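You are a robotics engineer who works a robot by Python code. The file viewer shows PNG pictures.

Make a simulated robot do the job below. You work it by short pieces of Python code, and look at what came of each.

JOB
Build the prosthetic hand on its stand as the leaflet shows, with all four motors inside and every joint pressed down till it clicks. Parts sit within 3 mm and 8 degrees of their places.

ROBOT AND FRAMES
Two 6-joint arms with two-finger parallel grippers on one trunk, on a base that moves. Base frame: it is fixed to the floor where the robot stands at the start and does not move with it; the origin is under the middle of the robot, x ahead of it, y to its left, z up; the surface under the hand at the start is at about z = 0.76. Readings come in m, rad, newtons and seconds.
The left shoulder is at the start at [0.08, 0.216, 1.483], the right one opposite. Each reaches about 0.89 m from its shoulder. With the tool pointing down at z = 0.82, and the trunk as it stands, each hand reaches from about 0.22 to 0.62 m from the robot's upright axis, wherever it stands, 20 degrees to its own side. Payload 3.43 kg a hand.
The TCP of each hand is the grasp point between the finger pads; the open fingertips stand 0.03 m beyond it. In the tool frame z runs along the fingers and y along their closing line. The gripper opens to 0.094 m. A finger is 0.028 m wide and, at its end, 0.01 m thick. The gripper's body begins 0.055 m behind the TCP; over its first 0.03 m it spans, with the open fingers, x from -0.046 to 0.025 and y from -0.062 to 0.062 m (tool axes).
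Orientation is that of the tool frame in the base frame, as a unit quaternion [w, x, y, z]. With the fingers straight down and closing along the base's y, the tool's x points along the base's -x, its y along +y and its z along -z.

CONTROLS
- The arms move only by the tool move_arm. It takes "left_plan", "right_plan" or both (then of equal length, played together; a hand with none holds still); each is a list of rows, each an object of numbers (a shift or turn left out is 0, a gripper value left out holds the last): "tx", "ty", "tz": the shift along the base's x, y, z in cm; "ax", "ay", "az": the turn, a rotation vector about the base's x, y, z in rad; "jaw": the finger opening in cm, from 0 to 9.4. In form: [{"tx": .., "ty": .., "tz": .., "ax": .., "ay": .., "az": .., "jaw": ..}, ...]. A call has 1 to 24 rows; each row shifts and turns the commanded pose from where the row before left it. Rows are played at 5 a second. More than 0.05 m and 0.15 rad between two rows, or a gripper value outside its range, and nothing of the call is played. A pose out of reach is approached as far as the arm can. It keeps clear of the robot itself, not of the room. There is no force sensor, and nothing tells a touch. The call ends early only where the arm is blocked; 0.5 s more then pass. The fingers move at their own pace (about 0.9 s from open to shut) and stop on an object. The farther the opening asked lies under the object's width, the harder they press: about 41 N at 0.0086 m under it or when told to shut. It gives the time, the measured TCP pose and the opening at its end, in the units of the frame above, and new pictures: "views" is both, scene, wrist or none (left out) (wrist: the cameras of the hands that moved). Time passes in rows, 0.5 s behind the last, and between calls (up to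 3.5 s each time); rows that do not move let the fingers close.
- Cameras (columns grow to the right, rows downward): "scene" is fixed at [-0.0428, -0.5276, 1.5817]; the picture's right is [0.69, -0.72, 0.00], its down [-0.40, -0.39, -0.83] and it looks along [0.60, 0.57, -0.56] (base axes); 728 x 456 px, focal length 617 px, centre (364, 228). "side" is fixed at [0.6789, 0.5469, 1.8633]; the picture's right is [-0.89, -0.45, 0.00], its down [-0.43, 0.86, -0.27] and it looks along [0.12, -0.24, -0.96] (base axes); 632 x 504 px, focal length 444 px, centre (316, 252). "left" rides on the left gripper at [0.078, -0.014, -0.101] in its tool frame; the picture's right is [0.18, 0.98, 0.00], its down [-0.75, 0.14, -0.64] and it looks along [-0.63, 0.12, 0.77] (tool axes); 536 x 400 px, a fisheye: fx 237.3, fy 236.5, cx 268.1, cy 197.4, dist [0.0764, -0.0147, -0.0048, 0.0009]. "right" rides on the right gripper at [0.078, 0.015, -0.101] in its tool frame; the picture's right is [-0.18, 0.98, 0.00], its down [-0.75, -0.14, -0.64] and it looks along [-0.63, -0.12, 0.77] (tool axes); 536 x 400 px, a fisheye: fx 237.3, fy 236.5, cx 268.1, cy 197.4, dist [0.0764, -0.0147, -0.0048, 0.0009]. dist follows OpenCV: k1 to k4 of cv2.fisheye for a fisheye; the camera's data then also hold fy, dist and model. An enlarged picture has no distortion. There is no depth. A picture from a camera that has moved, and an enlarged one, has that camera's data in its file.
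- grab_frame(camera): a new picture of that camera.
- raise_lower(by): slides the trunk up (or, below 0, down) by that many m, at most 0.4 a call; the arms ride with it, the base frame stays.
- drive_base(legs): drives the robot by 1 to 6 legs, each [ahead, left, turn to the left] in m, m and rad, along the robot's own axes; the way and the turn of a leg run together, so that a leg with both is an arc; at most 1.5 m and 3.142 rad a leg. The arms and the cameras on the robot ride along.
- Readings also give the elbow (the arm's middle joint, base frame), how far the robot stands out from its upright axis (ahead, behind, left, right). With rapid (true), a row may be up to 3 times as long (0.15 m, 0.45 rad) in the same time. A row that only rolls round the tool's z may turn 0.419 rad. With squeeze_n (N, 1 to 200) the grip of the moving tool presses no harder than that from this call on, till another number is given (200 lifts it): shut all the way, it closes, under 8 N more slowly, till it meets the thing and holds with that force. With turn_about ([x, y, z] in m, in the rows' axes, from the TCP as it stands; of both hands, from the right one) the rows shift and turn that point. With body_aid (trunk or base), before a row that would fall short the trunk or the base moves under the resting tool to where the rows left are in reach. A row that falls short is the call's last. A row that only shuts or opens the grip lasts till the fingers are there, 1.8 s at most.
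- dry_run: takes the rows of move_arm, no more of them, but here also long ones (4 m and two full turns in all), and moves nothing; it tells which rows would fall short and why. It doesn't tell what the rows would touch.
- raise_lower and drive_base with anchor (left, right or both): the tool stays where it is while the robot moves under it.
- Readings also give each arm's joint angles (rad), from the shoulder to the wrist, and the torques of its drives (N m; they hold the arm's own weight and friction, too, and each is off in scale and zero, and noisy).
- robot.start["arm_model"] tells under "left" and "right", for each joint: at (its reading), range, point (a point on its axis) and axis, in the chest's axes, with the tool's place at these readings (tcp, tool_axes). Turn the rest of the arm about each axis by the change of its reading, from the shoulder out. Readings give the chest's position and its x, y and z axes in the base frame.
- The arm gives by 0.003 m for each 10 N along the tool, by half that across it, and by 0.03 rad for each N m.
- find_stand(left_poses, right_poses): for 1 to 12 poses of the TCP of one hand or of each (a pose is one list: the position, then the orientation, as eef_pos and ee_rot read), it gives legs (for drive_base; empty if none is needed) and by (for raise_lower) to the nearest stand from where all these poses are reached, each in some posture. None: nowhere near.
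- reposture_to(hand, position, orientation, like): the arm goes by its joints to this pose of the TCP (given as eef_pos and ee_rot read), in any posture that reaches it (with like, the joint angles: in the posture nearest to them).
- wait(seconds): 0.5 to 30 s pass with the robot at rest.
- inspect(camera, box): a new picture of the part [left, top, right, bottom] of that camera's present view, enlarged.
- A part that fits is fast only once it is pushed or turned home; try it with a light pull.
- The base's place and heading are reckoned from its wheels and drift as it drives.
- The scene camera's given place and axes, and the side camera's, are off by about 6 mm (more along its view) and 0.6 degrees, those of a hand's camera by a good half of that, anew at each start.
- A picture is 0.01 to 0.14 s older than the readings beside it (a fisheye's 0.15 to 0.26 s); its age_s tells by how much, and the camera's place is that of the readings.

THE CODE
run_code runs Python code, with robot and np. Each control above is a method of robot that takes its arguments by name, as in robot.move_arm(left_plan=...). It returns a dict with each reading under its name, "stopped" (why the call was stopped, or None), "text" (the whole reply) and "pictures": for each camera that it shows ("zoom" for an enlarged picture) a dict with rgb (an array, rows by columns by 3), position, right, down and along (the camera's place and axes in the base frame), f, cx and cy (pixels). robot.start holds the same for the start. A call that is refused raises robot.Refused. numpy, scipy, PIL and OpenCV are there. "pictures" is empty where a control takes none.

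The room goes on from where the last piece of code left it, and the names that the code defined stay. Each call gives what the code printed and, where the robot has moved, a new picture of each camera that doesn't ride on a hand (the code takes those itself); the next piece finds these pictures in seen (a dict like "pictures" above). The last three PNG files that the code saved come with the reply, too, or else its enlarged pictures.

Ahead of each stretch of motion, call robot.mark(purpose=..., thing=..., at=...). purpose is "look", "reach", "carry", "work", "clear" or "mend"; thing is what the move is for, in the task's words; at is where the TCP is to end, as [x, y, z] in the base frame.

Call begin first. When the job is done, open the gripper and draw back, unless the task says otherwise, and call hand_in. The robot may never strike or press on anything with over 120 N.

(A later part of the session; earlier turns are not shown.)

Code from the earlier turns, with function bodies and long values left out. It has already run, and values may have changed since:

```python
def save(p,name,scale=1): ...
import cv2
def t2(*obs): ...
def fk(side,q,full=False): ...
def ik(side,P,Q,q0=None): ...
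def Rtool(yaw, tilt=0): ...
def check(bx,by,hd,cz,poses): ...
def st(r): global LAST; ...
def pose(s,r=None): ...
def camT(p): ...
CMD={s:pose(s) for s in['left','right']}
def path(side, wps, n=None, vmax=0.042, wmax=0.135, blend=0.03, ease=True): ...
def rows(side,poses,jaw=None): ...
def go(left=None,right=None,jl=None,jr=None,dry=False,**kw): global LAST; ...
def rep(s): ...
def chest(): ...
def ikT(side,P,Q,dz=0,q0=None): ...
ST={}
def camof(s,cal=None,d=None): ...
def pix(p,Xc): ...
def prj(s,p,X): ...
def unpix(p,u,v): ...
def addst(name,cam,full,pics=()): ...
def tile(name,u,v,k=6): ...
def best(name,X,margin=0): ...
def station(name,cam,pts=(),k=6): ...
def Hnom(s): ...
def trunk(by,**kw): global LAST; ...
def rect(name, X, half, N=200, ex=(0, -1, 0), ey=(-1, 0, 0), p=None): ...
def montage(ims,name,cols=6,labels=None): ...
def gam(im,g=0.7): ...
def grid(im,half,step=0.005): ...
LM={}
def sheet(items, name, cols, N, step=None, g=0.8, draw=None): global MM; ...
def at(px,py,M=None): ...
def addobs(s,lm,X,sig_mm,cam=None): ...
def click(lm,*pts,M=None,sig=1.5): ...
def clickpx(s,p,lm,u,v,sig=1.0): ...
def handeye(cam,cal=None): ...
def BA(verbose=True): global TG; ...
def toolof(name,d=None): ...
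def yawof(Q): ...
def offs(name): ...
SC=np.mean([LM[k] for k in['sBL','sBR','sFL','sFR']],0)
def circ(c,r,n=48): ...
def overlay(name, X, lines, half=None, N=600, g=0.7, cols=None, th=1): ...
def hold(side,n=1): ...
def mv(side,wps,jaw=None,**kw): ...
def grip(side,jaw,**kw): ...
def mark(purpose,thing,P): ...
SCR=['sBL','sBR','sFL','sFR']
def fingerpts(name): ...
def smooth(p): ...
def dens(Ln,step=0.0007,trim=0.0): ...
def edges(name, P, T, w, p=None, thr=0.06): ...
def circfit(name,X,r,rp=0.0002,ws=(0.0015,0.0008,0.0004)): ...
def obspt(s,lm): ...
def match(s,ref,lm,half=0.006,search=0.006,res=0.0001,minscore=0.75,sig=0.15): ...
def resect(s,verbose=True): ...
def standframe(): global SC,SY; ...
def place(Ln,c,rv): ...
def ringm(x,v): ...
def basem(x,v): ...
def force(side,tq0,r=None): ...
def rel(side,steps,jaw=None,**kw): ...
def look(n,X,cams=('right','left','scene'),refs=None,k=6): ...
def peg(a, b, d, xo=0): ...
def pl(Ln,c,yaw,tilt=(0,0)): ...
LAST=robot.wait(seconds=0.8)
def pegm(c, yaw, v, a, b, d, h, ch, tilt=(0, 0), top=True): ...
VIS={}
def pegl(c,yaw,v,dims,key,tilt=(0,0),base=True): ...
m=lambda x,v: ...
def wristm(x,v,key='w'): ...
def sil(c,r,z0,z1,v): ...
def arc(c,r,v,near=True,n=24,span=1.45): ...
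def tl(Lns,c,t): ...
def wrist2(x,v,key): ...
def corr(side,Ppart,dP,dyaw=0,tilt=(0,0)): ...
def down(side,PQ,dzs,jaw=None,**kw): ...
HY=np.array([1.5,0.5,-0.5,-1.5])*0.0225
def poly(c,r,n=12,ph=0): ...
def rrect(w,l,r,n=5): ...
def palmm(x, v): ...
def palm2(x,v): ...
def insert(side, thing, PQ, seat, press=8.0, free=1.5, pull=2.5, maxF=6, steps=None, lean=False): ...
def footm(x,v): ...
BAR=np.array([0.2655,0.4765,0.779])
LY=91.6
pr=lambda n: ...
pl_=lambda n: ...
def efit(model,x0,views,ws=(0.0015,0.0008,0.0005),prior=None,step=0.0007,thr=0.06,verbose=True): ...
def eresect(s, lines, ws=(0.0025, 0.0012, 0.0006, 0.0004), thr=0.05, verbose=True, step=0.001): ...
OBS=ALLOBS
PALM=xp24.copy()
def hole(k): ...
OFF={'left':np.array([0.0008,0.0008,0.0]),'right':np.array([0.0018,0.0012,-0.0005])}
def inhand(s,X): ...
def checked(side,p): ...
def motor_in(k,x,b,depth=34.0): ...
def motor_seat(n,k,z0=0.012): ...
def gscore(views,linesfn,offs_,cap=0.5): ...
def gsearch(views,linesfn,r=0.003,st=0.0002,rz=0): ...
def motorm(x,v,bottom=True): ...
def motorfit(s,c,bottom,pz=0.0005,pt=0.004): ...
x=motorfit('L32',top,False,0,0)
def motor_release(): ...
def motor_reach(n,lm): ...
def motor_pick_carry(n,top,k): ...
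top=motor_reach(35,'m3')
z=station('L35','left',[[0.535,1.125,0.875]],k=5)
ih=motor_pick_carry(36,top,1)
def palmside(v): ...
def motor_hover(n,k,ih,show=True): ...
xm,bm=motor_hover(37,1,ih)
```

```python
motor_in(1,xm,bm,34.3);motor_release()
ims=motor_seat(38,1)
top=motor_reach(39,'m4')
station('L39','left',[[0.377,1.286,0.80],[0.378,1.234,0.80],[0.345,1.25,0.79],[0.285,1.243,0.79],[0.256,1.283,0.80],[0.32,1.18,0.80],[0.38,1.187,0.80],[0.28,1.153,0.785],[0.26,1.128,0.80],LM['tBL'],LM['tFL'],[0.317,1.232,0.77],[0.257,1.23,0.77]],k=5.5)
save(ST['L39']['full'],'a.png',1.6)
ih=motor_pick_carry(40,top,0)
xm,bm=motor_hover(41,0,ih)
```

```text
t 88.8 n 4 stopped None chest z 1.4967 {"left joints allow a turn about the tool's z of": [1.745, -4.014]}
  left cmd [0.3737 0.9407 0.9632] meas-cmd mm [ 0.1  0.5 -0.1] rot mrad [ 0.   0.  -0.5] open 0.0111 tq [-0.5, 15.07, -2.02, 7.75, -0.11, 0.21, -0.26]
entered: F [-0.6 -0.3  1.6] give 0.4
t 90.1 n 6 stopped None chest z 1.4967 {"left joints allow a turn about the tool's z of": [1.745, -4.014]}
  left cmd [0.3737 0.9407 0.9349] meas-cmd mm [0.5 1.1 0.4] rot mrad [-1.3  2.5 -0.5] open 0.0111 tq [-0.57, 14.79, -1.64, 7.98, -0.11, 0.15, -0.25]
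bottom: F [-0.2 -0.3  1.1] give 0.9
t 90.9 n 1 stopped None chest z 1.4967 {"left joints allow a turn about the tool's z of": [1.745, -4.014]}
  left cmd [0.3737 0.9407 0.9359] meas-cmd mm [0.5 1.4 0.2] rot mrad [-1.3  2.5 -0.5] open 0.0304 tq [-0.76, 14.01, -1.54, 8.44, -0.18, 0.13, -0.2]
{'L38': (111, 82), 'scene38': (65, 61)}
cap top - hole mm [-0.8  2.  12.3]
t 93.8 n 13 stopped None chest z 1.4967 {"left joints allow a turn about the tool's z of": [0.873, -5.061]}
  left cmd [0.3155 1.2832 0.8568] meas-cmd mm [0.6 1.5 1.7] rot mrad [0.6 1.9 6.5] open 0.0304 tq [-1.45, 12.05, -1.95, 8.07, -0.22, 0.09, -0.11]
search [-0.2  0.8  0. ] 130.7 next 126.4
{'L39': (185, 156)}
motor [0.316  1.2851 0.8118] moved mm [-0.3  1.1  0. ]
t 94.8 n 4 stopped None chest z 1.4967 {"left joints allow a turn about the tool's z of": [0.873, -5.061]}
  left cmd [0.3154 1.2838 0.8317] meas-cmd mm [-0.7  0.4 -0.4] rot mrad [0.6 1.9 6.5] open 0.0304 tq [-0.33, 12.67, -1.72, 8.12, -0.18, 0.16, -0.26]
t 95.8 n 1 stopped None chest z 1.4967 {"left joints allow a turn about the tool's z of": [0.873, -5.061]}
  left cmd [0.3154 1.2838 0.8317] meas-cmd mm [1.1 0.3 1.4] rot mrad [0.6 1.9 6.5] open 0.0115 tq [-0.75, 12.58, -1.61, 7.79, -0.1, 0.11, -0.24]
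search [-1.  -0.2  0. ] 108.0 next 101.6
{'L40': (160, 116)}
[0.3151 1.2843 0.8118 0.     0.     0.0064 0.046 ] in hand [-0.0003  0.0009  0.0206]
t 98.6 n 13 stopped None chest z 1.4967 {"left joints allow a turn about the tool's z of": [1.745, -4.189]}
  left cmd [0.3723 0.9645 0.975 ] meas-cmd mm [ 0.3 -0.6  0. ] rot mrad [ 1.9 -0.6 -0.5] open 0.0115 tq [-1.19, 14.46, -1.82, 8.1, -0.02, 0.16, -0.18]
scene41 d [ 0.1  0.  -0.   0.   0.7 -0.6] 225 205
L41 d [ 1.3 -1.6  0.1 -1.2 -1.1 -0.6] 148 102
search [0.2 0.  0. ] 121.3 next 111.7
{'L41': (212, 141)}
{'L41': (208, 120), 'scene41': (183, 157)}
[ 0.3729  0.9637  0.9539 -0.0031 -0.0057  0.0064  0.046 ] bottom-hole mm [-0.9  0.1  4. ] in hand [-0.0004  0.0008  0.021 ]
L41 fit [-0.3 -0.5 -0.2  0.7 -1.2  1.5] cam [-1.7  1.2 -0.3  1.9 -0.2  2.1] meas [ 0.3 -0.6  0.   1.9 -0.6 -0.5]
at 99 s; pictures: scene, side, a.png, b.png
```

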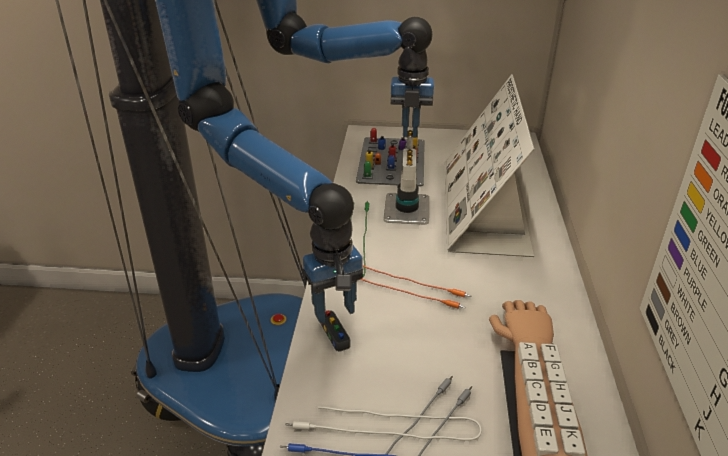

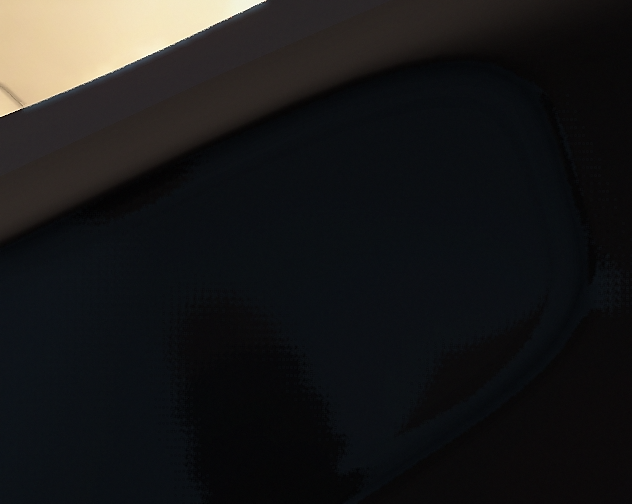

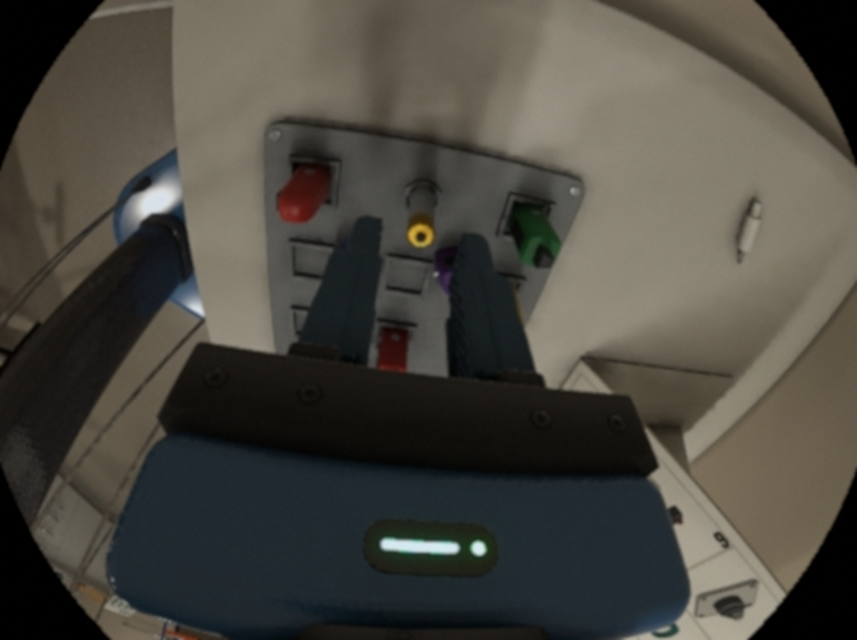

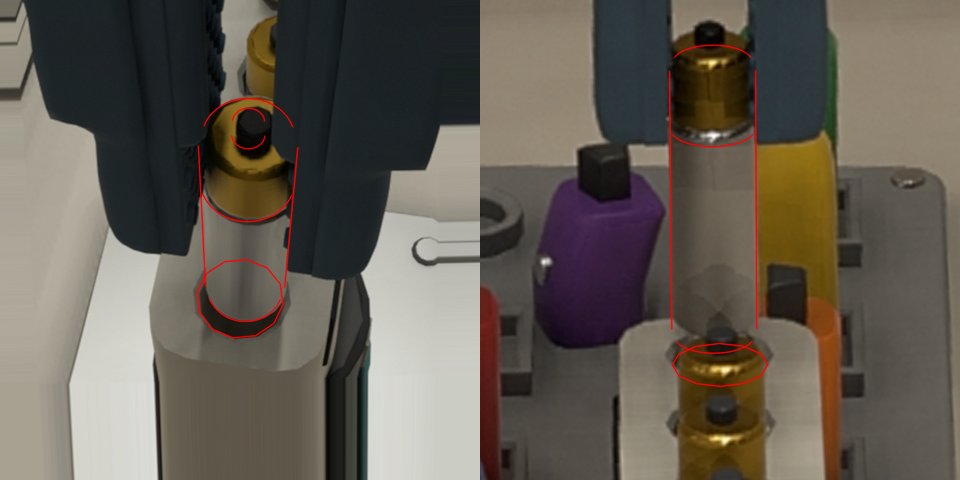

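```python
vs=['L41','scene41']
x=xm.copy();x[3:5]=[0,-0.008];x[:3]+=gsearch(vs,lambda v:motorm(x,v),r=0.002,rz=0.003)
x=efit(motorm,x,vs,prior=[.002,.002,.002,0.02,0.02,0,0],ws=(0.0007,0.0005))
xm=x;bm=tl([[x[:3]-[0,0,x[6]]]],x[:3],x[3:5])[0][0];print(x,np.round((bm-hole(0))*1000,1),inhand('L41',x[:3]))
montage([overlay(v,hole(0)+[0,0,0.02],motorm(x,v)+[palmm(PALM,v)[0]],0.036,480,g=0.9) for v in vs],'b.png',3)
```

```text
search [0.  0.8 1.8] 251.6 next 250.6
{'L41': (200, 119), 'scene41': (185, 161)}
[ 0.373   0.9647  0.9557 -0.0085 -0.0012  0.0064  0.046 ] [-1.   0.8  5.8] [0.0006 0.001  0.0191]
at 99 s; pictures: b.png
```

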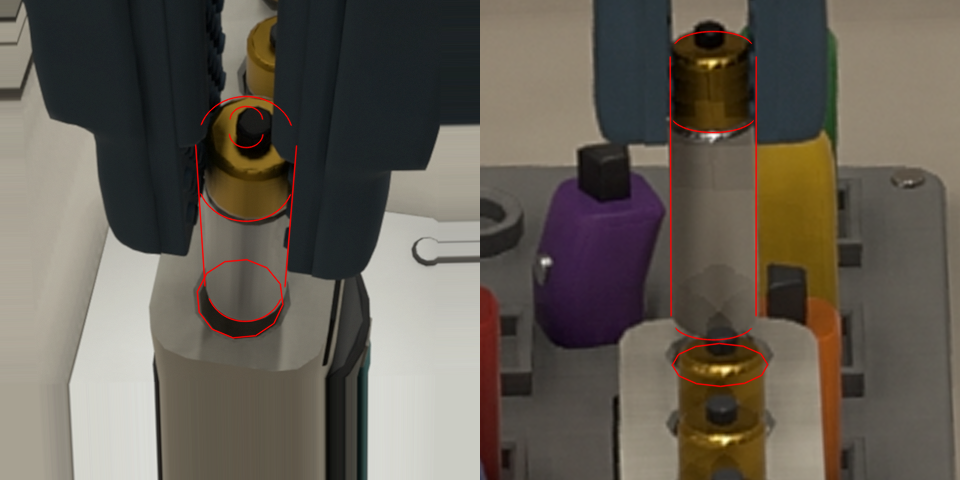

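```python
motor_in(0,xm,bm,34.3);motor_release()
ims=motor_seat(42,0)
station('R42','right',[BAR],k=2.8);station('R42','right',[BAR+[-0.017,0.029,0.004],BAR+[0.017,-0.029,0.004],BAR+[0,0,0.004]],k=5.5)
station('scene42','scene',[BAR,[0.32,1.20,0.79]])
ims.append(overlay('scene42',PALM[:3],[],0.04,400))
montage(ims,'a.png',3)
sheet([('R42',[0.266,0.477,0.779],0.055),('side0',[0.284,1.243,0.806],0.02),('side0',[0.344,1.251,0.802],0.02),('side0',[0.317,1.179,0.815],0.02),('L35',[0.317,1.179,0.815],0.02),('L39',[0.376,1.286,0.815],0.02)],'b.png',3,440,step=0.005,g=0.6)
```

```text
t 99.8 n 4 stopped None chest z 1.4967 {"left joints allow a turn about the tool's z of": [1.745, -4.189]}
  left cmd [0.3733 0.9637 0.9632] meas-cmd mm [ 0.3  0.6 -0.5] rot mrad [ 2.5  1.3 -0.5] open 0.0115 tq [-0.95, 13.94, -2.07, 8.8, -0.13, 0.12, -0.22]
entered: F [ 0.3 -0.7 -1.3] give -0.5
t 101.1 n 6 stopped None chest z 1.4968 {"left joints allow a turn about the tool's z of": [1.745, -4.189]}
  left cmd [0.3733 0.9637 0.9349] meas-cmd mm [-1.   1.5 -0.6] rot mrad [ 1.9 -0.6 -0.5] open 0.0115 tq [-0.62, 13.79, -1.97, 7.83, 0.02, 0.29, -0.2]
bottom: F [-0.6 -0.2  1.6] give -0.6
t 101.7 n 1 stopped None chest z 1.4967 {"left joints allow a turn about the tool's z of": [1.745, -4.189]}
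  left cmd [0.3733 0.9637 0.9359] meas-cmd mm [-0.8  1.4 -1.9] rot mrad [ 1.9 -0.6 -0.5] open 0.0303 tq [-0.64, 13.19, -1.92, 8.43, -0.01, 0.17, -0.17]
{'L42': (99, 75), 'scene42': (53, 42)}
cap top - hole mm [ 1.   0.  12.9]
at 102 s; pictures: scene, side, a.png, b.png
```

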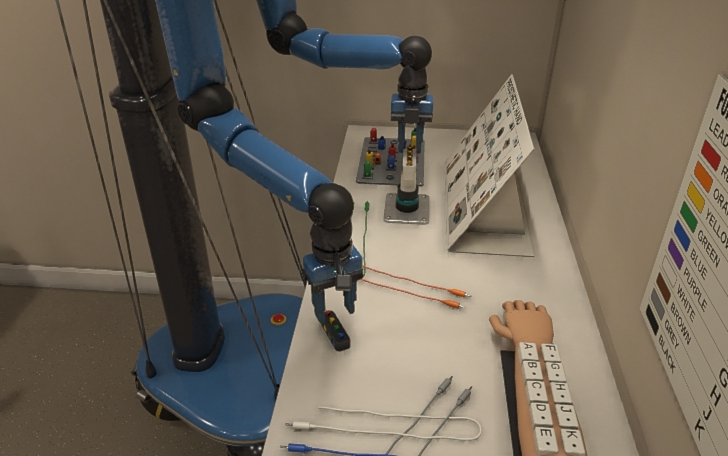

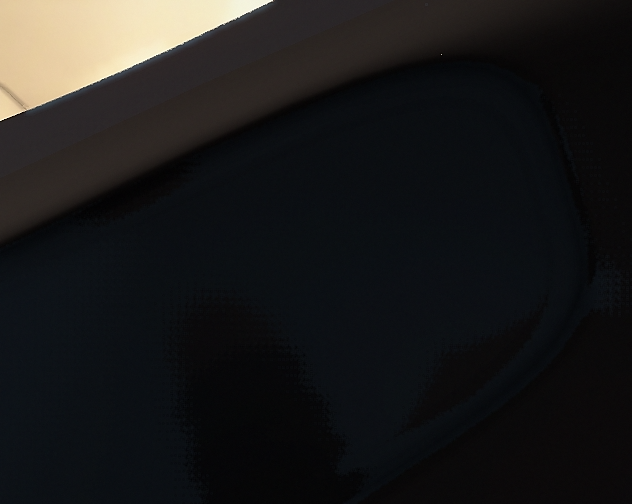

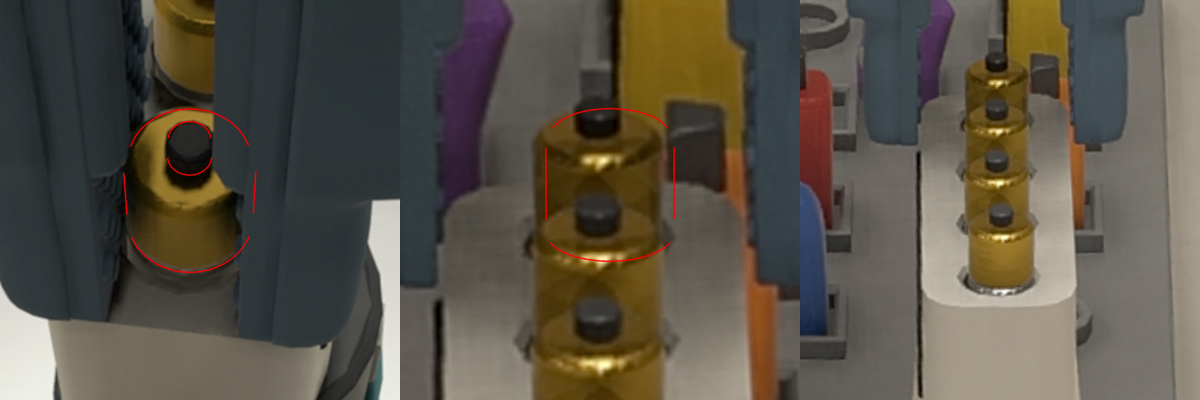

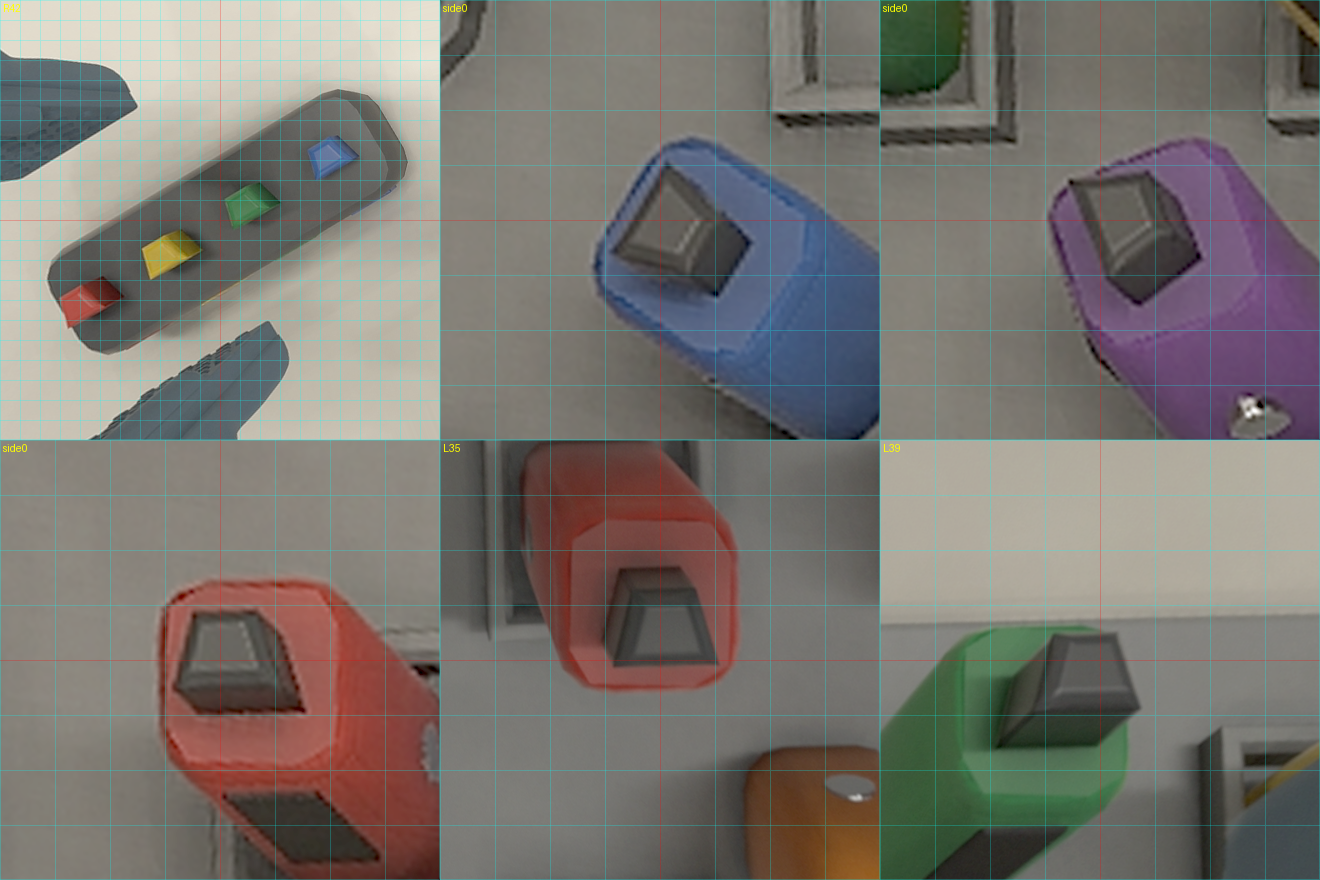

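```python
def outl(F,v,key,near=True,lim=0.2):
    c=camof(v)[0];ctr=F[:-1].mean(0);Ls=[]
    for i in range(len(F)-1):
        e=F[i+1]-F[i];n=np.array([e[1],-e[0],0]);n*=np.sign(n@(F[i]-ctr));n/=np.linalg.norm(n);w=(c-F[i])*[1,1,0];w/=np.linalg.norm(w)
        if VIS.setdefault((key,v,i,near),(n@w>lim) if near else (n@w<-lim)): Ls.append(F[i:i+2])
    return Ls
def barm(x,v,key='bar',pegs=(0,1,2,3),body=True):
    # x: top centre, yaw, tilt2, peg a,b,d,h, bottom w,l,height
    Ls=[]
    for k in pegs: Ls+=pegl(pl([[0,HY[k],0]],x[:3],x[3],x[4:6])[0],x[3],v,(*x[6:10],0.0013),(key,k),x[4:6])
    if body: Ls+=outl(pl(rrect(x[10],x[11],0.008,4)-[0,0,x[12]],x[:3],x[3],x[4:6]),v,key)
    return Ls
xb=np.array([0.2635,0.4790,0.7805,np.radians(31),0,0,0.0095,0.0055,0.007,0.0085,0.030,0.092,0.022])
xb[:3]+=gsearch(['side0','scene1'],lambda v:barm(xb,v,body=False),r=0.004,st=0.0003,rz=0.003)
xb=efit(barm,xb,['side0','scene1','R19'],prior=[.003,.003,.003,.05,0,0,.001,.001,.001,.002,.002,.003,.003],ws=(0.0015,0.001,0.0006,0.0004));print(xb,np.degrees(xb[3]))
xb42=xb.copy();xb42[:3]+=gsearch(['R42'],lambda v:barm(xb,v,body=False))
xb42=efit(barm,xb42,['R42'],prior=[.003,.003,0.0005,.05,0,0,.001,.001,.001,.001,.0,.0,.0],ws=(0.0007,0.0004));print(xb42,np.degrees(xb42[3]));offs('R42')
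montage([overlay(s,xb[:3]-[0,0,0.005],barm(x_,s),0.05,440,g=0.6) for s,x_ in[('side0',xb),('scene1',xb),('R42',xb42)]],'a.png',3)
```

```text
search [ 1.7 -3.4 -0.3] 350.5 next 345.2
{'side0': (315, 315), 'scene1': (412, 408), 'R19': (309, 295)}
[0.2654 0.4756 0.7794 0.5383 0.     0.     0.0098 0.0055 0.007  0.0095 0.0306 0.0926 0.0201] 30.842838264258315
search [-0.4  1.8  0. ] 170.1 next 149.9
{'R42': (311, 309)}
[0.2652 0.477  0.7801 0.5394 0.     0.     0.0098 0.0059 0.0072 0.0096 0.0306 0.0926 0.0201] 30.907886235449528
R42 fit [ 2.2  2.2  0.6  0.9 -3.8  1.3] cam [ 2.2  2.2  0.6  0.9 -3.8  1.3] meas [ 2.2  1.9 -0.4  1.7 -4.1  3.5]
at 102 s; pictures: a.png
```

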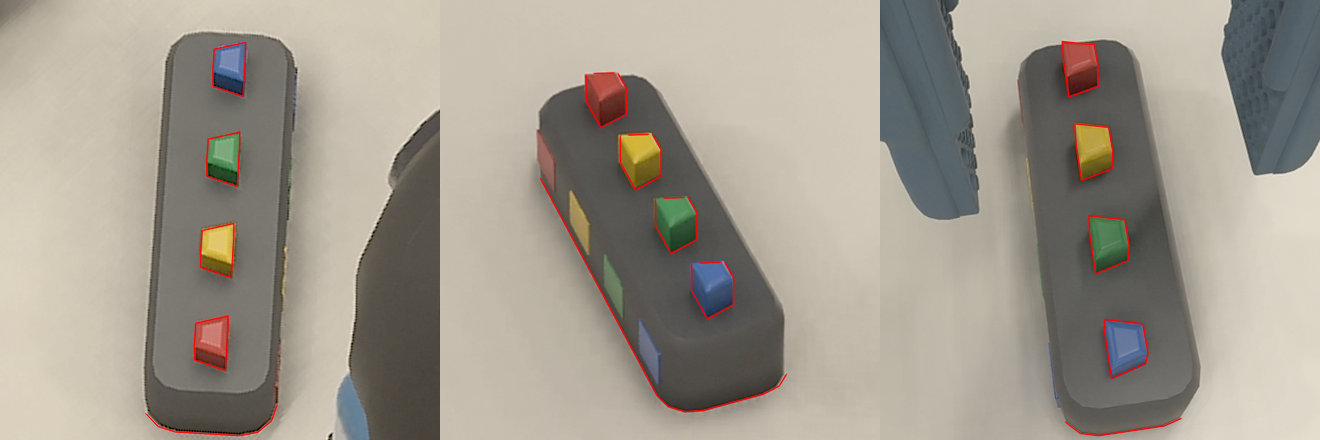

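```python
SM=(0.0098,0.0057,0.0071,0.0095,0.0013)
for s in('L35','L39'): pass
PARTS={}
init=dict(bP=([0.2825,1.2395,0.797],-37,['side0','scene1']),rP=([0.3185,1.1795,0.805],1.5,['side0','scene1','L35']),yP=([0.260,1.1255,0.811],1.5,['side0','scene1','L35']),
 gP=([0.376,1.2865,0.807],1.5,['side0','scene1','L39']),oP=([0.378,1.189,0.799],1.5,['side0','scene1','L35']),pu=([0.343,1.2475,0.793],-58,['side0','scene1']))
ims=[]
for k,(c,yw,vs) in init.items():
    x=np.r_[c,np.radians(yw)];m=lambda x,v:pegl(x[:3],x[3],v,SM,k)
    x[:3]+=gsearch(vs[:2],lambda v:m(x,v),r=0.004,st=0.0003,rz=0.004)
    x=efit(m,x,vs[:2],prior=[.003,.003,.003,.15],ws=(0.0008,0.0005));PARTS[k]=x;print(k,x,np.degrees(x[3]))
    ims+=[overlay(v,x[:3],m(x,v),0.016,220,g=0.6) for v in vs[:2]]
montage(ims,'a.png',6)
def bodyl(c,yaw,w,l,r,z): return pl(rrect(w,l,r,3)+[0,0,z],c,yaw)
x=PARTS['bP'];y=PARTS['rP']
montage([overlay(v,p[:3]-[0,0,0.014],[bodyl(p[:3],p[3],0.017,0.017,0.005,z) for z in(-0.0015,0.765-p[2])],0.027,440,g=0.6) for v,p in[('scene1',x),('side0',x),('L35',y)]],'b.png',3)
```

```text
search [ 2.3  3.5 -1.3] 85.1 next 82.8
{'side0': (67, 52), 'scene1': (58, 52)}
bP [ 0.285   1.2428  0.796  -0.6899] -39.5261879770832
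search [ 0.5 -0.1 -0.9] 94.6 next 92.7
{'side0': (68, 68), 'scene1': (64, 63)}
rP [0.3189 1.1793 0.8041 0.0331] 1.89648746095329
search [ 0.2 -0.1 -2.2] 98.4 next 96.3
{'side0': (68, 68), 'scene1': (64, 64)}
yP [0.2602 1.1253 0.8088 0.0259] 1.4813239636346014
search [ 0.2 -0.7 -0.4] 97.2 next 96.3
{'side0': (68, 68), 'scene1': (64, 64)}
gP [0.3763 1.2859 0.8063 0.0121] 0.6906068978261888
search [ 0.8 -1.  -0.9] 99.9 next 98.8
{'side0': (68, 68), 'scene1': (64, 64)}
oP [0.3788 1.1879 0.7982 0.0282] 1.6158206783064324
search [ 2.   2.3 -0.9] 93.4 next 91.3
{'side0': (68, 68), 'scene1': (63, 63)}
pu [ 0.345   1.2495  0.7922 -1.1822] -67.7325035136016
at 102 s; pictures: a.png, b.png
```

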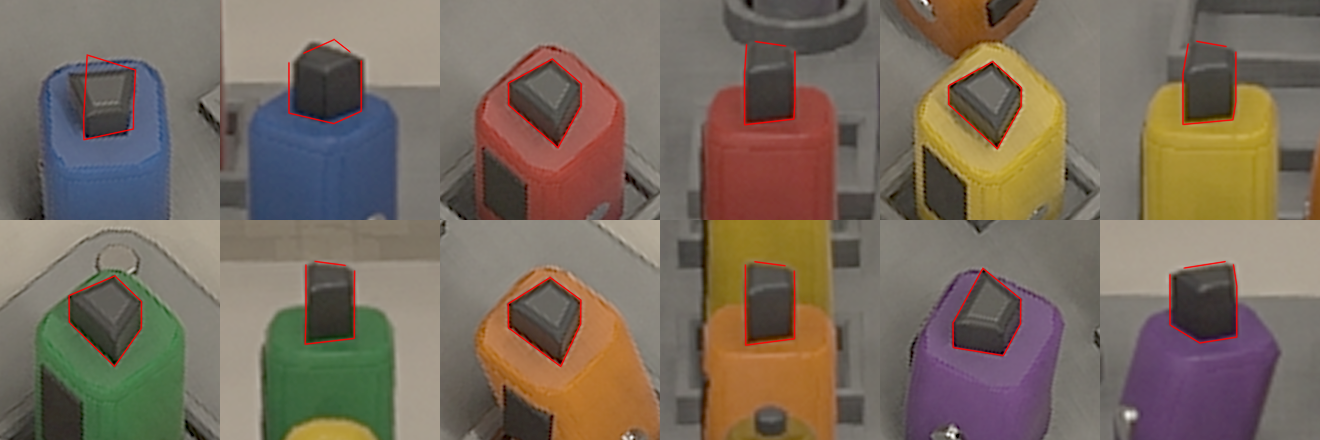

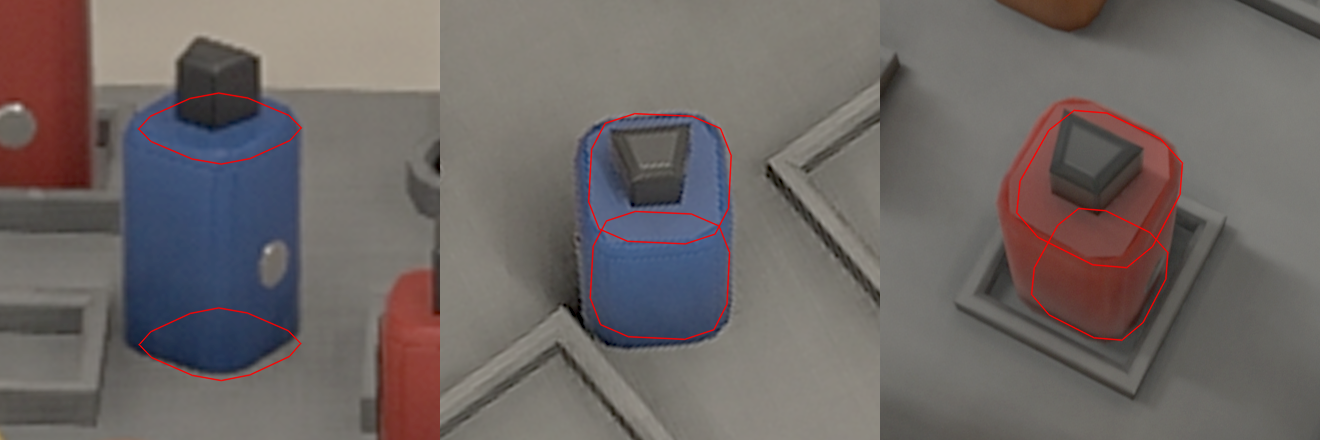

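```python
def prism(c,yaw,t,v,key,w,l,r,H,bottom=True,zs=None,top=True):
    F=rrect(w,l,r,4);cam=camof(v)[0];Ls=[]
    B=pl(F-[0,0,H],c,yaw,t);Sh=pl(F-[0,0,0.0025],c,yaw,t)
    if bottom: Ls+=outl(B,v,key,True,0.3)
    if (key,v,'sil') not in VIS:
        d=(B[:-1]-cam)[:,:2];d0=d.mean(0);an=np.arctan2(d0[0]*d[:,1]-d0[1]*d[:,0],d@d0);VIS[(key,v,'sil')]=(an.argmin(),an.argmax())
    B2=B if zs is None else pl(F-[0,0,zs],c,yaw,t)
    for i in VIS[(key,v,'sil')]: Ls.append(np.array([B2[i],Sh[i]]))
    return Ls
x=np.array([0.2845,1.2432,0.7962,np.radians(-123)]);m=lambda x,v:pegl(x[:3],x[3],v,SM,'bP2')
x[:3]+=gsearch(['side0','scene1'],lambda v:m(x,v),r=0.002,rz=0.002)
x=efit(m,x,['side0','scene1'],prior=[.003,.003,.003,.15],ws=(0.0008,0.0005));PARTS['bP']=x;print(x,np.degrees(x[3]))
m2=lambda d,v:prism(x[:3],x[3],(0,0),v,'bPb',*d)
d=efit(m2,[0.018,0.019,0.005,0.031],['side0','scene1'],prior=[.002,.002,.002,.002],ws=(0.0012,0.0008,0.0005));print(d)
ims=[overlay(v,x[:3]-[0,0,0.012],m(x,v)+m2(d,v),0.027,330,g=0.6) for v in['scene1','side0']]
for k,s in[('rP','L35'),('gP','L39')]:
    y=PARTS[k].copy();mm=lambda y,v:pegl(y[:3],y[3],v,SM,k)
    y[:3]+=gsearch([s],lambda v:mm(y,v));y=efit(mm,y,[s],prior=[.003,.003,0,.1],ws=(0.0006,0.0004));print(k,y)
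    m3=lambda d,v:prism(y[:3],y[3],(0,0),v,k+'b',*d,bottom=(k=='rP'))
    d3=efit(m3,[*d[:3],y[2]-0.765],[s],prior=[.001,.001,.001,.001],ws=(0.001,0.0006));print(d3)
    ims.append(overlay(s,y[:3]-[0,0,0.012],mm(y,s)+m3(d3,s),0.024,330,g=0.6))
montage(ims,'a.png',4)
```

```text
search [-0.6 -0.6 -0.2] 95.7 next 94.2
{'side0': (68, 67), 'scene1': (63, 63)}
[ 0.2839  1.2426  0.796  -2.1079] -120.77227177981045
{'side0': (109, 107), 'scene1': (123, 123)}
[0.0187 0.0181 0.0049 0.0298]
search [ 0.2 -1.4  0. ] 45.2 next 34.4
{'L35': (68, 68)}
rP [0.3191 1.178  0.8041 0.0226]
{'L35': (141, 139)}
[0.0181 0.0185 0.0048 0.0382]
search [-1.  1.  0.] 44.3 next 37.6
{'L39': (67, 54)}
gP [0.3753 1.2869 0.8063 0.017 ]
{'L39': (110, 68)}
[0.0182 0.0184 0.0049 0.0413]
at 102 s; pictures: a.png
```

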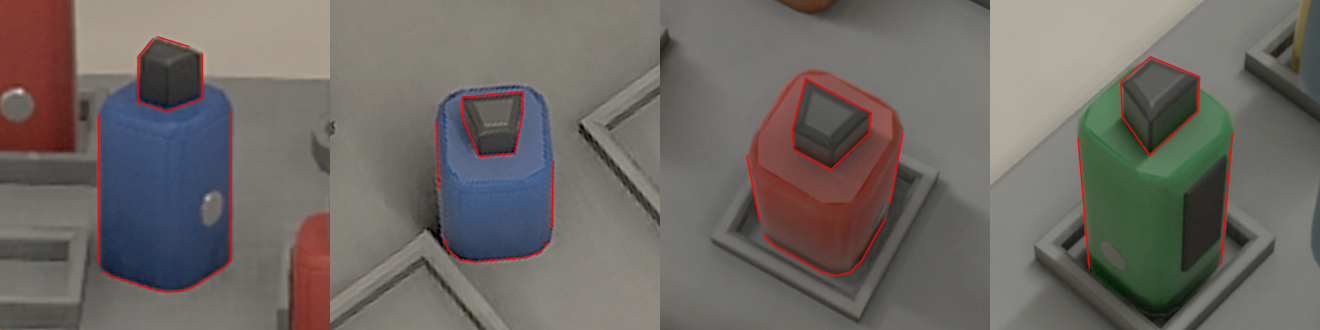

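```python
HT=dict(bP=0.030,rP=0.038,yP=0.043,gP=0.040)
P0,Q0=CMD['left'];xB=PARTS['bP'];Hb=xB[:3]+[0,0,0.052]-OFF['left'];Qb=Rtool(270+np.degrees(xB[3]))
a=path('left',[(P0+[0,0.004,0.028],None),([0.30,1.18,0.92],Rtool(138)),(Hb+[0,0,0.015],Qb),(Hb,None)],blend=0.025);a+=[a[-1]]
Gb=np.array([0.2630,0.4748,0.7919]);b=path('right',[(Gb,Rtool(300.8))],n=6)
b=hold('right',len(a)-len(b))+b
t=robot.dry_run(left_plan=rows('left',a),right_plan=rows('right',b))['text'];print(t,len(a))
assert 'every row' in t
mark('reach','knuckle bar',Gb)
go(a,b,jl=3.4,jr=4.6)
r=grip('right',0)
station('R43','right',[BAR],k=2.4);station('R43','right',[BAR+[-0.017,0.029,0.004],BAR+[0.017,-0.029,0.004],BAR+[0,0,0.004]],k=5)
x=xb42.copy();x[:3]+=gsearch(['R43'],lambda v:barm(x,v,'b43'))
xb43=efit(lambda x,v:barm(x,v,'b43'),x,['R43'],prior=[.003,.003,0.001,.05,0.01,0.01,0,0,0,0,0,0,0],ws=(0.0007,0.0004));ih=inhand('R43',xb43[:3]);print(xb43,ih,yawof(toolof('R43')[1])-np.degrees(xb43[3]))
assert 0.026<r['right_opening']<0.034
Qs=Rtool(270+np.degrees(PALM[3]));Hs=PALM[:3]+[0,0,0.0201+0.0155+0.004]-Qs@ih-OFF['right']
mark('carry','knuckle bar',Hs-[0,0,0.0195])
p=path('right',[([Gb[0],Gb[1]+0.01,0.86],None),([0.365,0.80,0.975],Qs),(Hs+[0,-0.003,0.016],None),(Hs,None)],blend=0.03);p+=[p[-1]]
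go(right=checked('right',p))
Tb=PALM[:3]+[0,0,0.04]
station('R44','right',[Tb],k=2.4);station('R44','right',[Tb+[0,0.034,0.004],Tb+[0,-0.034,0.0],Tb+[0,-0.045,-0.035],Tb,LM['sBR'],LM['sFR']],k=5);station('scene44','scene',[Tb-[0,0,0.02],[SC[0],SC[1],0.78]])
save(ST['R44']['full'],'a.png',1.4)
montage([overlay(s,Tb-[0,0.02,0.02],[],0.045,480) for s in['R44','scene44']],'b.png',3)
```

```text
every row is in reach 12
t 104.4 n 12 stopped None chest z 1.4967 {"left joints allow a turn about the tool's z of": [1.92, -4.014], "right joints allow a turn about the tool's z of": [5.585, -0.175]}
  left cmd [0.2831 1.2418 0.848 ] meas-cmd mm [-1.1  1.4  1.1] rot mrad [0.  0.  1.9] open 0.0343 tq [-0.97, 9.04, -1.9, 8.23, -0.22, 0.02, -0.17]
  right cmd [0.263  0.4748 0.7919] meas-cmd mm [ 1.3  0.6 -0.2] rot mrad [ 1.8 -2.1  7. ] open 0.0459 tq [-0.27, 6.61, -0.99, 5.84, 0.2, -0.15, -0.05]
t 105.4 n 1 stopped None chest z 1.4967 {"right joints allow a turn about the tool's z of": [5.585, -0.175]}
  right cmd [0.263  0.4748 0.7919] meas-cmd mm [ 1.2  0.6 -0.3] rot mrad [ 1.8 -2.1  2.6] open 0.0296 tq [-0.41, 6.43, -0.96, 5.8, 0.2, -0.05, -0.03]
search [0.8 1.6 0. ] 204.4 next 156.8
{'R43': (307, 303)}
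[ 0.2661  0.4785  0.7801  0.5414  0.0071 -0.0006  0.0098  0.0059  0.0072  0.0096  0.0306  0.0926  0.0201] [-0.     -0.0001  0.0112] 269.72366216231046
t 109.0 n 16 stopped None chest z 1.4967 {"right joints allow a turn about the tool's z of": [4.014, -1.92]}
  right cmd [0.3735 0.9285 0.9553] meas-cmd mm [ 1.2  1.6 -0.2] rot mrad [-1.9  0.6  7.1] open 0.0294 tq [-0.06, 13.07, -0.79, 6.41, 0.18, -0.14, -0.08]
at 109 s; pictures: scene, side, a.png, b.png
```

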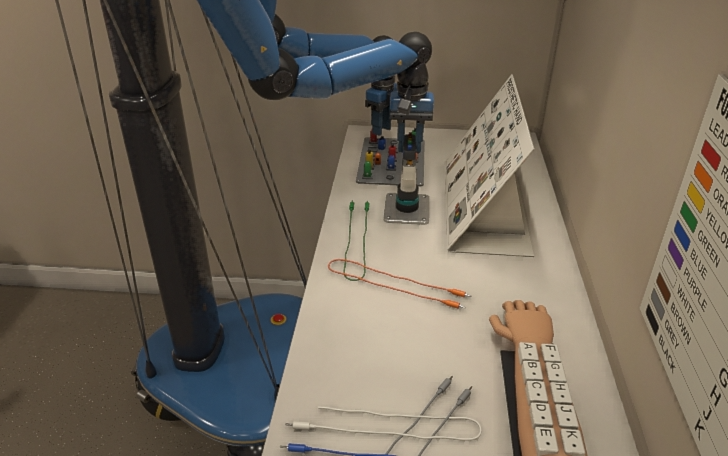

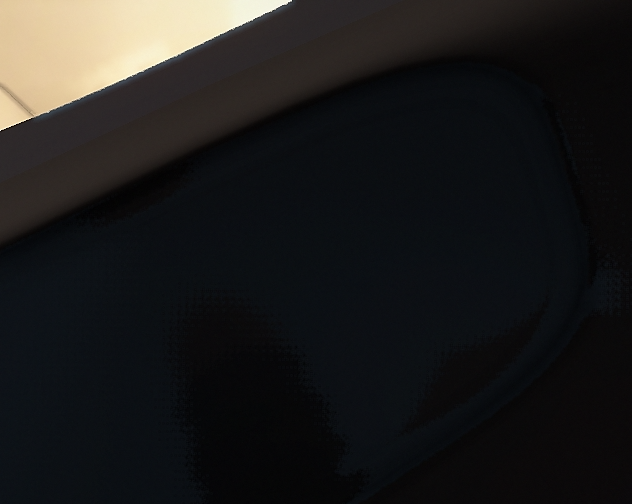

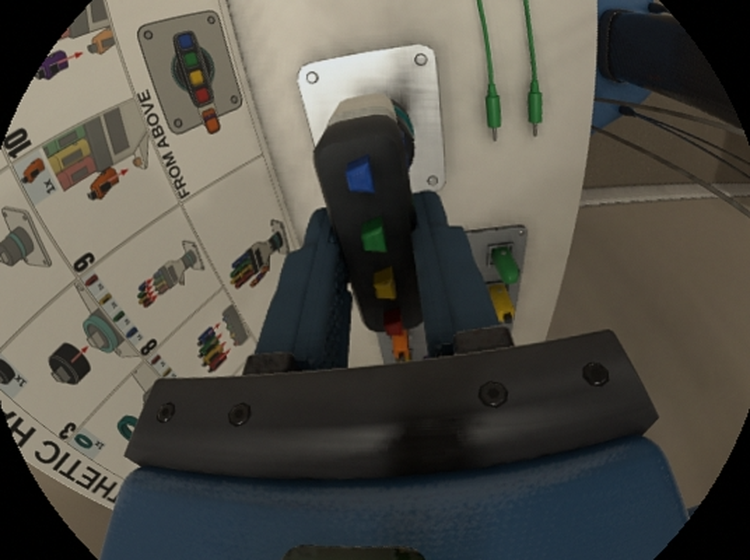

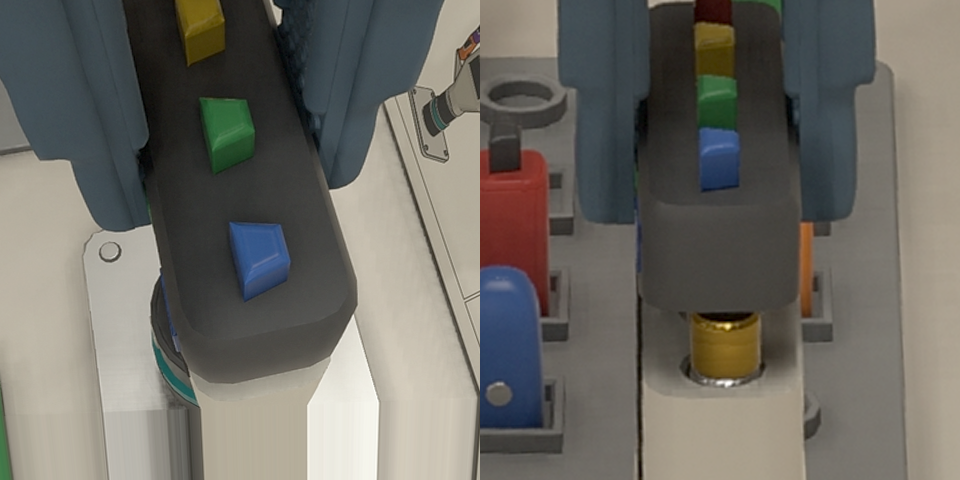

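```python
station('R44','right',[LM['sFL'],LM['tFR']],k=6)
print([match('R44',ref,l,minscore=0.7) for l,ref in[('sBR','R21'),('sFR','R21'),('sFL','L26' if ('L26','sFL') in OBS else 'R15')]]);resect('R44')
def scene_fix(sc_,extra=()):
    [match(sc_,'scene5',l,minscore=0.8) for l in SCR];resect(sc_,False)
    o=rrect(0.030,0.092,0.008,4);top=pl(o,PALM[:3],PALM[3],PALM[4:6])
    Ls=outl(top,sc_,'ptop',True,0.3)+prism(PALM[:3],PALM[3],PALM[4:6],sc_,'pside',0.030,0.092,0.008,0.024,bottom=False)+list(extra)
    eresect(sc_,Ls,ws=(0.001,0.0006))
    return Ls
Lp=scene_fix('scene44')
vs=['R44','scene44'];P,Q=toolof('R44');x=xb43.copy();x[:3]=P+Q@ih;x[3]=np.radians(yawof(Q)-269.72);x[4:6]=0
mb=lambda x,v:barm(x,v,'b44')
x[:3]+=gsearch(vs,lambda v:mb(x,v),r=0.002,rz=0.002)
xb44=efit(mb,x,vs,prior=[.003,.003,0.002,.02,0.01,0.01,0,0,0,0,0,0,0],ws=(0.0007,0.0004));print(xb44[:6],np.degrees(xb44[3]),'palm',PALM[:6],np.degrees(PALM[3]));offs('R44')
Lr=outl(pl(rrect(0.030,0.092,0.008,4),PALM[:3],PALM[3],PALM[4:6]),'R44','pt',True,0.2)+outl(pl(rrect(0.030,0.092,0.008,4)-[0,0,0.026],PALM[:3],PALM[3],PALM[4:6]),'R44','pt',True,0.2)
montage([overlay('R44',Tb-[0,0.03,0.02],mb(xb44,'R44')+Lr,0.036,520),overlay('scene44',Tb-[0,0.03,0.02],mb(xb44,'scene44')+Lp,0.036,520)],'b.png',3)
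```

```text
[(0.99, [-0.6, -0.1]), (0.98, [-0.7, 0.2]), (0.76, [1.0, -1.1])]
R44 d [ 0.3 -0.4  2.3  1.   0.   3.3] res [0.8 4.9 4. ]
scene44 d [ 0.   0.  -0.   0.1  0.3 -0.2] 72 62
search [0.  0.  0.1] 363.7 next 357.7
{'R44': (307, 280), 'scene44': (259, 218)}
[ 0.3746  0.9299  0.9449  0.0515  0.0061 -0.0001] 2.952920066959701 palm [ 0.3755  0.9298  0.904   0.0425 -0.0034 -0.0013] 2.4360830916357417
R44 fit [ 1.   1.4  0.7 -1.2  0.8  4.5] cam [ 1.   1.8 -1.7 -2.2  0.8  1.2] meas [ 1.2  1.6 -0.2 -1.9  0.6  7.1]
at 109 s; pictures: b.png
```

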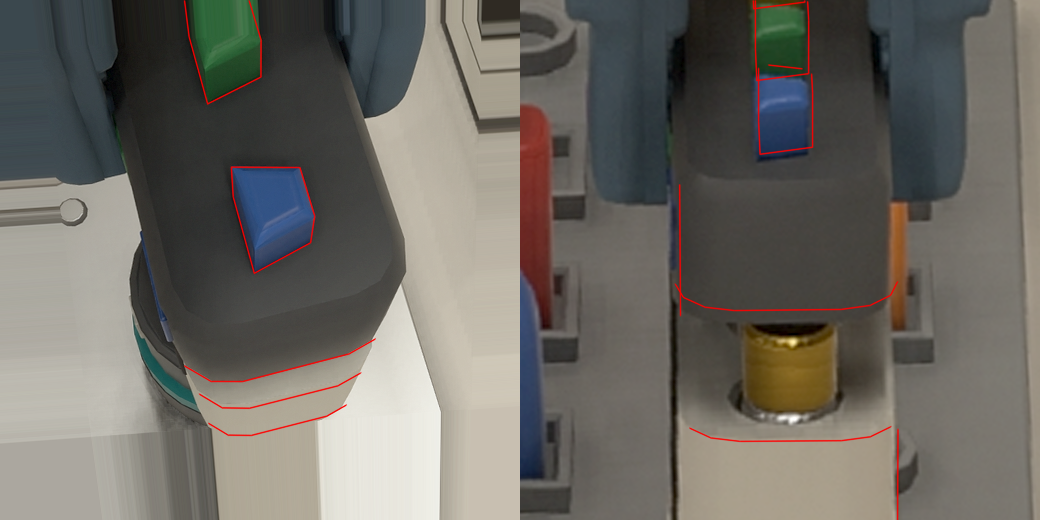

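```python
del OBS[('R44','sFL')];ST['R44']['d']=np.zeros(6)
X,r_=circfit('R44',LM['sFL']+[-0.0006,0,-0.0015],0.0047,ws=(0.0012,0.0006));print(X-LM['sFL'],r_)
resect('R44')
def scene_fix(sc_,extra=(),ptop=True):
    for l in SCR: OBS.pop((sc_,l),None)
    ST[sc_]['d']=ST['scene41']['d'].copy()
    o=rrect(0.030,0.092,0.008,4);top=pl(o,PALM[:3],PALM[3],PALM[4:6])
    Ls=(outl(top,sc_,'ptop',True,0.3) if ptop else [])+prism(PALM[:3],PALM[3],PALM[4:6],sc_,'pside',0.030,0.092,0.008,0.024,bottom=False)+list(extra)
    eresect(sc_,Ls,ws=(0.001,0.0006))
    return Ls
Lp=scene_fix('scene44',[arc(hole(3)-[0,0,0.0],0.0082,'scene44')])
P,Q=toolof('R44');x=xb43.copy();x[:3]=P+Q@ih;x[3]=np.radians(yawof(Q)-269.72);x[4:6]=0
x[:3]+=gsearch(vs,lambda v:mb(x,v),r=0.002,rz=0.002)
xb44=efit(mb,x,vs,prior=[.003,.003,0.002,.02,0.01,0.01,0,0,0,0,0,0,0],ws=(0.0007,0.0004));print(xb44[:6],np.degrees(xb44[3]),'palm',PALM[:6],np.degrees(PALM[3]),inhand('R44',xb44[:3]));offs('R44')
montage([overlay('R44',Tb-[0,0.03,0.02],mb(xb44,'R44')+Lr,0.036,520),overlay('scene44',Tb-[0,0.03,0.02],mb(xb44,'scene44')+Lp,0.036,520)],'b.png',3)
```

```text
[-0.     -0.0006 -0.0015] 0.0048280250632821405
R44 d [ 0.4 -0.  -0.1 -0.1 -0.7  1. ] res [0.6 0.6]
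scene44 d [ 0.  -0.  -0.  -0.2 -0.1 -0.3] 86 72
search [0.  0.  0.1] 391.9 next 372.2
{'R44': (307, 280), 'scene44': (293, 256)}
[ 0.375   0.9301  0.9426  0.0494  0.0055 -0.0026] 2.8289677960298065 palm [ 0.3755  0.9298  0.904   0.0425 -0.0034 -0.0013] 2.4360830916357417 [ 0.0001 -0.0001  0.011 ]
R44 fit [ 1.4  1.7 -1.8 -2.3  0.1  2.2] cam [ 1.   1.8 -1.7 -2.2  0.8  1.2] meas [ 1.2  1.6 -0.2 -1.9  0.6  7.1]
at 109 s; pictures: b.png
```

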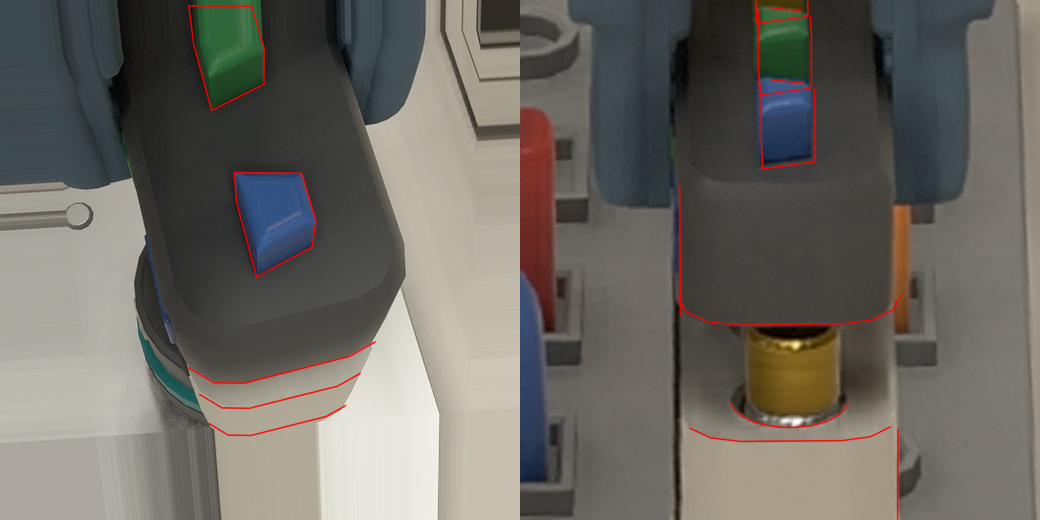

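```python
def insert(side,thing,PQ,seat,entry,press=8.0,pull=3.0,maxF=7):
    # entry: descent (mm) at which the peg begins to engage; check the load 4 mm past it
    tq=np.array(LAST[side+'_joint torques']);e0=(pose(side)[0]-CMD[side][0])[2]*1000
    give=lambda:round((pose(side)[0]-CMD[side][0])[2]*1000-e0,1)
    P,Q=PQ;mark('carry',thing,P-[0,0,seat/1000]);d=min(entry+4.5,seat-2.5)
    down(side,PQ,[min(1,entry/2),max(entry-1,1.5),entry+1.5,d]);F=force(side,tq);print('entered: F',F,'give',give())
    if F[2]>maxF or give()>3.0: raise RuntimeError('load at the entry')
    mark('work',thing,P-[0,0,seat/1000]);hz=Q[:,2]*[1,1,0]*0.45
    n=int(np.ceil((seat+press-d)/4.0));zs=list(np.linspace(d,seat+press,n+1)[1:])+[seat+press]
    go(**{side:[(P+(np.array([0,0,-a])+hz*max(a-seat,0))/1000,Q) for a in zs]})
    g=give();print('pressed: F',force(side,tq),'give',g,'-> rests at descent',round(seat+press-g,1),'of',round(seat,1))
    if pull:
        s2=seat+press-g
        down(side,PQ,[s2+1,s2-pull,s2-pull]);print('pulled: F',force(side,tq),'give',give())
        return s2
PQ=corr('right',xb44[:3]-[0,0,0.02],[0.0007,-0.0003,0],np.radians(-0.4),(-0.007,0))
s2=insert('right','knuckle bar',PQ,19.0,6.5)
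Tb=PALM[:3]+[0,0,0.02]
station('R45','right',[Tb],k=2.4);station('R45','right',[Tb+[0,0.034,0.004],Tb+[0,-0.034,0.0],Tb,LM['sBR'],LM['sFR']],k=5);station('scene45','scene',[Tb-[0,0,0.01]])
[match('R45','R21',l) for l in('sBR','sFR')];resect('R45');Lp=scene_fix('scene45',ptop=False)
vs=['R45','scene45'];x=xb44.copy();x[:3]=PALM[:3]+[0,0,0.0205];x[3:6]=PALM[3:6];mb=lambda x,v:barm(x,v,'b45')
x[:3]+=gsearch(vs,lambda v:mb(x,v),r=0.0015,rz=0.003)
xb45=efit(mb,x,vs,prior=[.003,.003,0.002,.02,0.01,0.01,0,0,0,0,0,0,0],ws=(0.0007,0.0004));print(xb45[:6],np.degrees(xb45[3]),xb45[:3]-PALM[:3]);offs('R45')
montage([overlay(s,Tb-[0,0.04,0.01],[],0.03,480) for s in vs],'b.png',3)
```

```text
t 110.1 n 4 stopped None chest z 1.4967 {"right joints allow a turn about the tool's z of": [3.84, -1.92]}
  right cmd [0.3742 0.9284 0.9443] meas-cmd mm [-0.2  2.2 -1.8] rot mrad [3.2 1.3 3.3] open 0.0294 tq [-0.2, 12.52, -1.08, 6.73, 0.15, -0.14, -0.04]
entered: F [ 0.2  0.1 -0.2] give -1.6
t 111.3 n 5 stopped None chest z 1.4982 {"right joints allow a turn about the tool's z of": [3.84, -1.92]}
  right cmd [0.3742 0.9284 0.9283] meas-cmd mm [0.2 3.1 7.6] rot mrad [ 4.5 -1.2  3.3] open 0.0294 tq [0.45, 6.08, -0.99, 1.1, -0.01, 0.83, -0.11]
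pressed: F [-4.5 -1.9 20.3] give 7.8 -> rests at descent 19.2 of 19.0
t 112.0 n 3 stopped None chest z 1.4971 {"right joints allow a turn about the tool's z of": [3.84, -1.92]}
  right cmd [0.3742 0.9284 0.9391] meas-cmd mm [ 0.2  2.8 -3.1] rot mrad [ 8.9 -0.6  5.9] open 0.0294 tq [1.09, 15.64, -0.92, 7.97, -0.39, -0.37, -0.13]
pulled: F [-0.7  2.7 -6.1] give -2.9
R45 d [-1.  -1.4 -0.7 -1.5  1.2  0.8] res [0.6 0.6]
scene45 d [ 0.   0.   0.   0.  -0.1 -0.2] 43 33
search [ 0.5  0.9 -0.9] 389.8 next 376.3
{'R45': (305, 271), 'scene45': (290, 269)}
[ 0.3758  0.9303  0.9245  0.0406  0.0058 -0.01  ] 2.3241665003640963 [0.0004 0.0005 0.0205]
R45 fit [ 1.6  2.1 -4.3  7.   0.   0.8] cam [ 2.8  3.6 -3.4  8.5 -1.2 -0. ] meas [ 0.2  2.8 -3.1  8.9 -0.6  5.9]
at 112 s; pictures: scene, side, b.png
```

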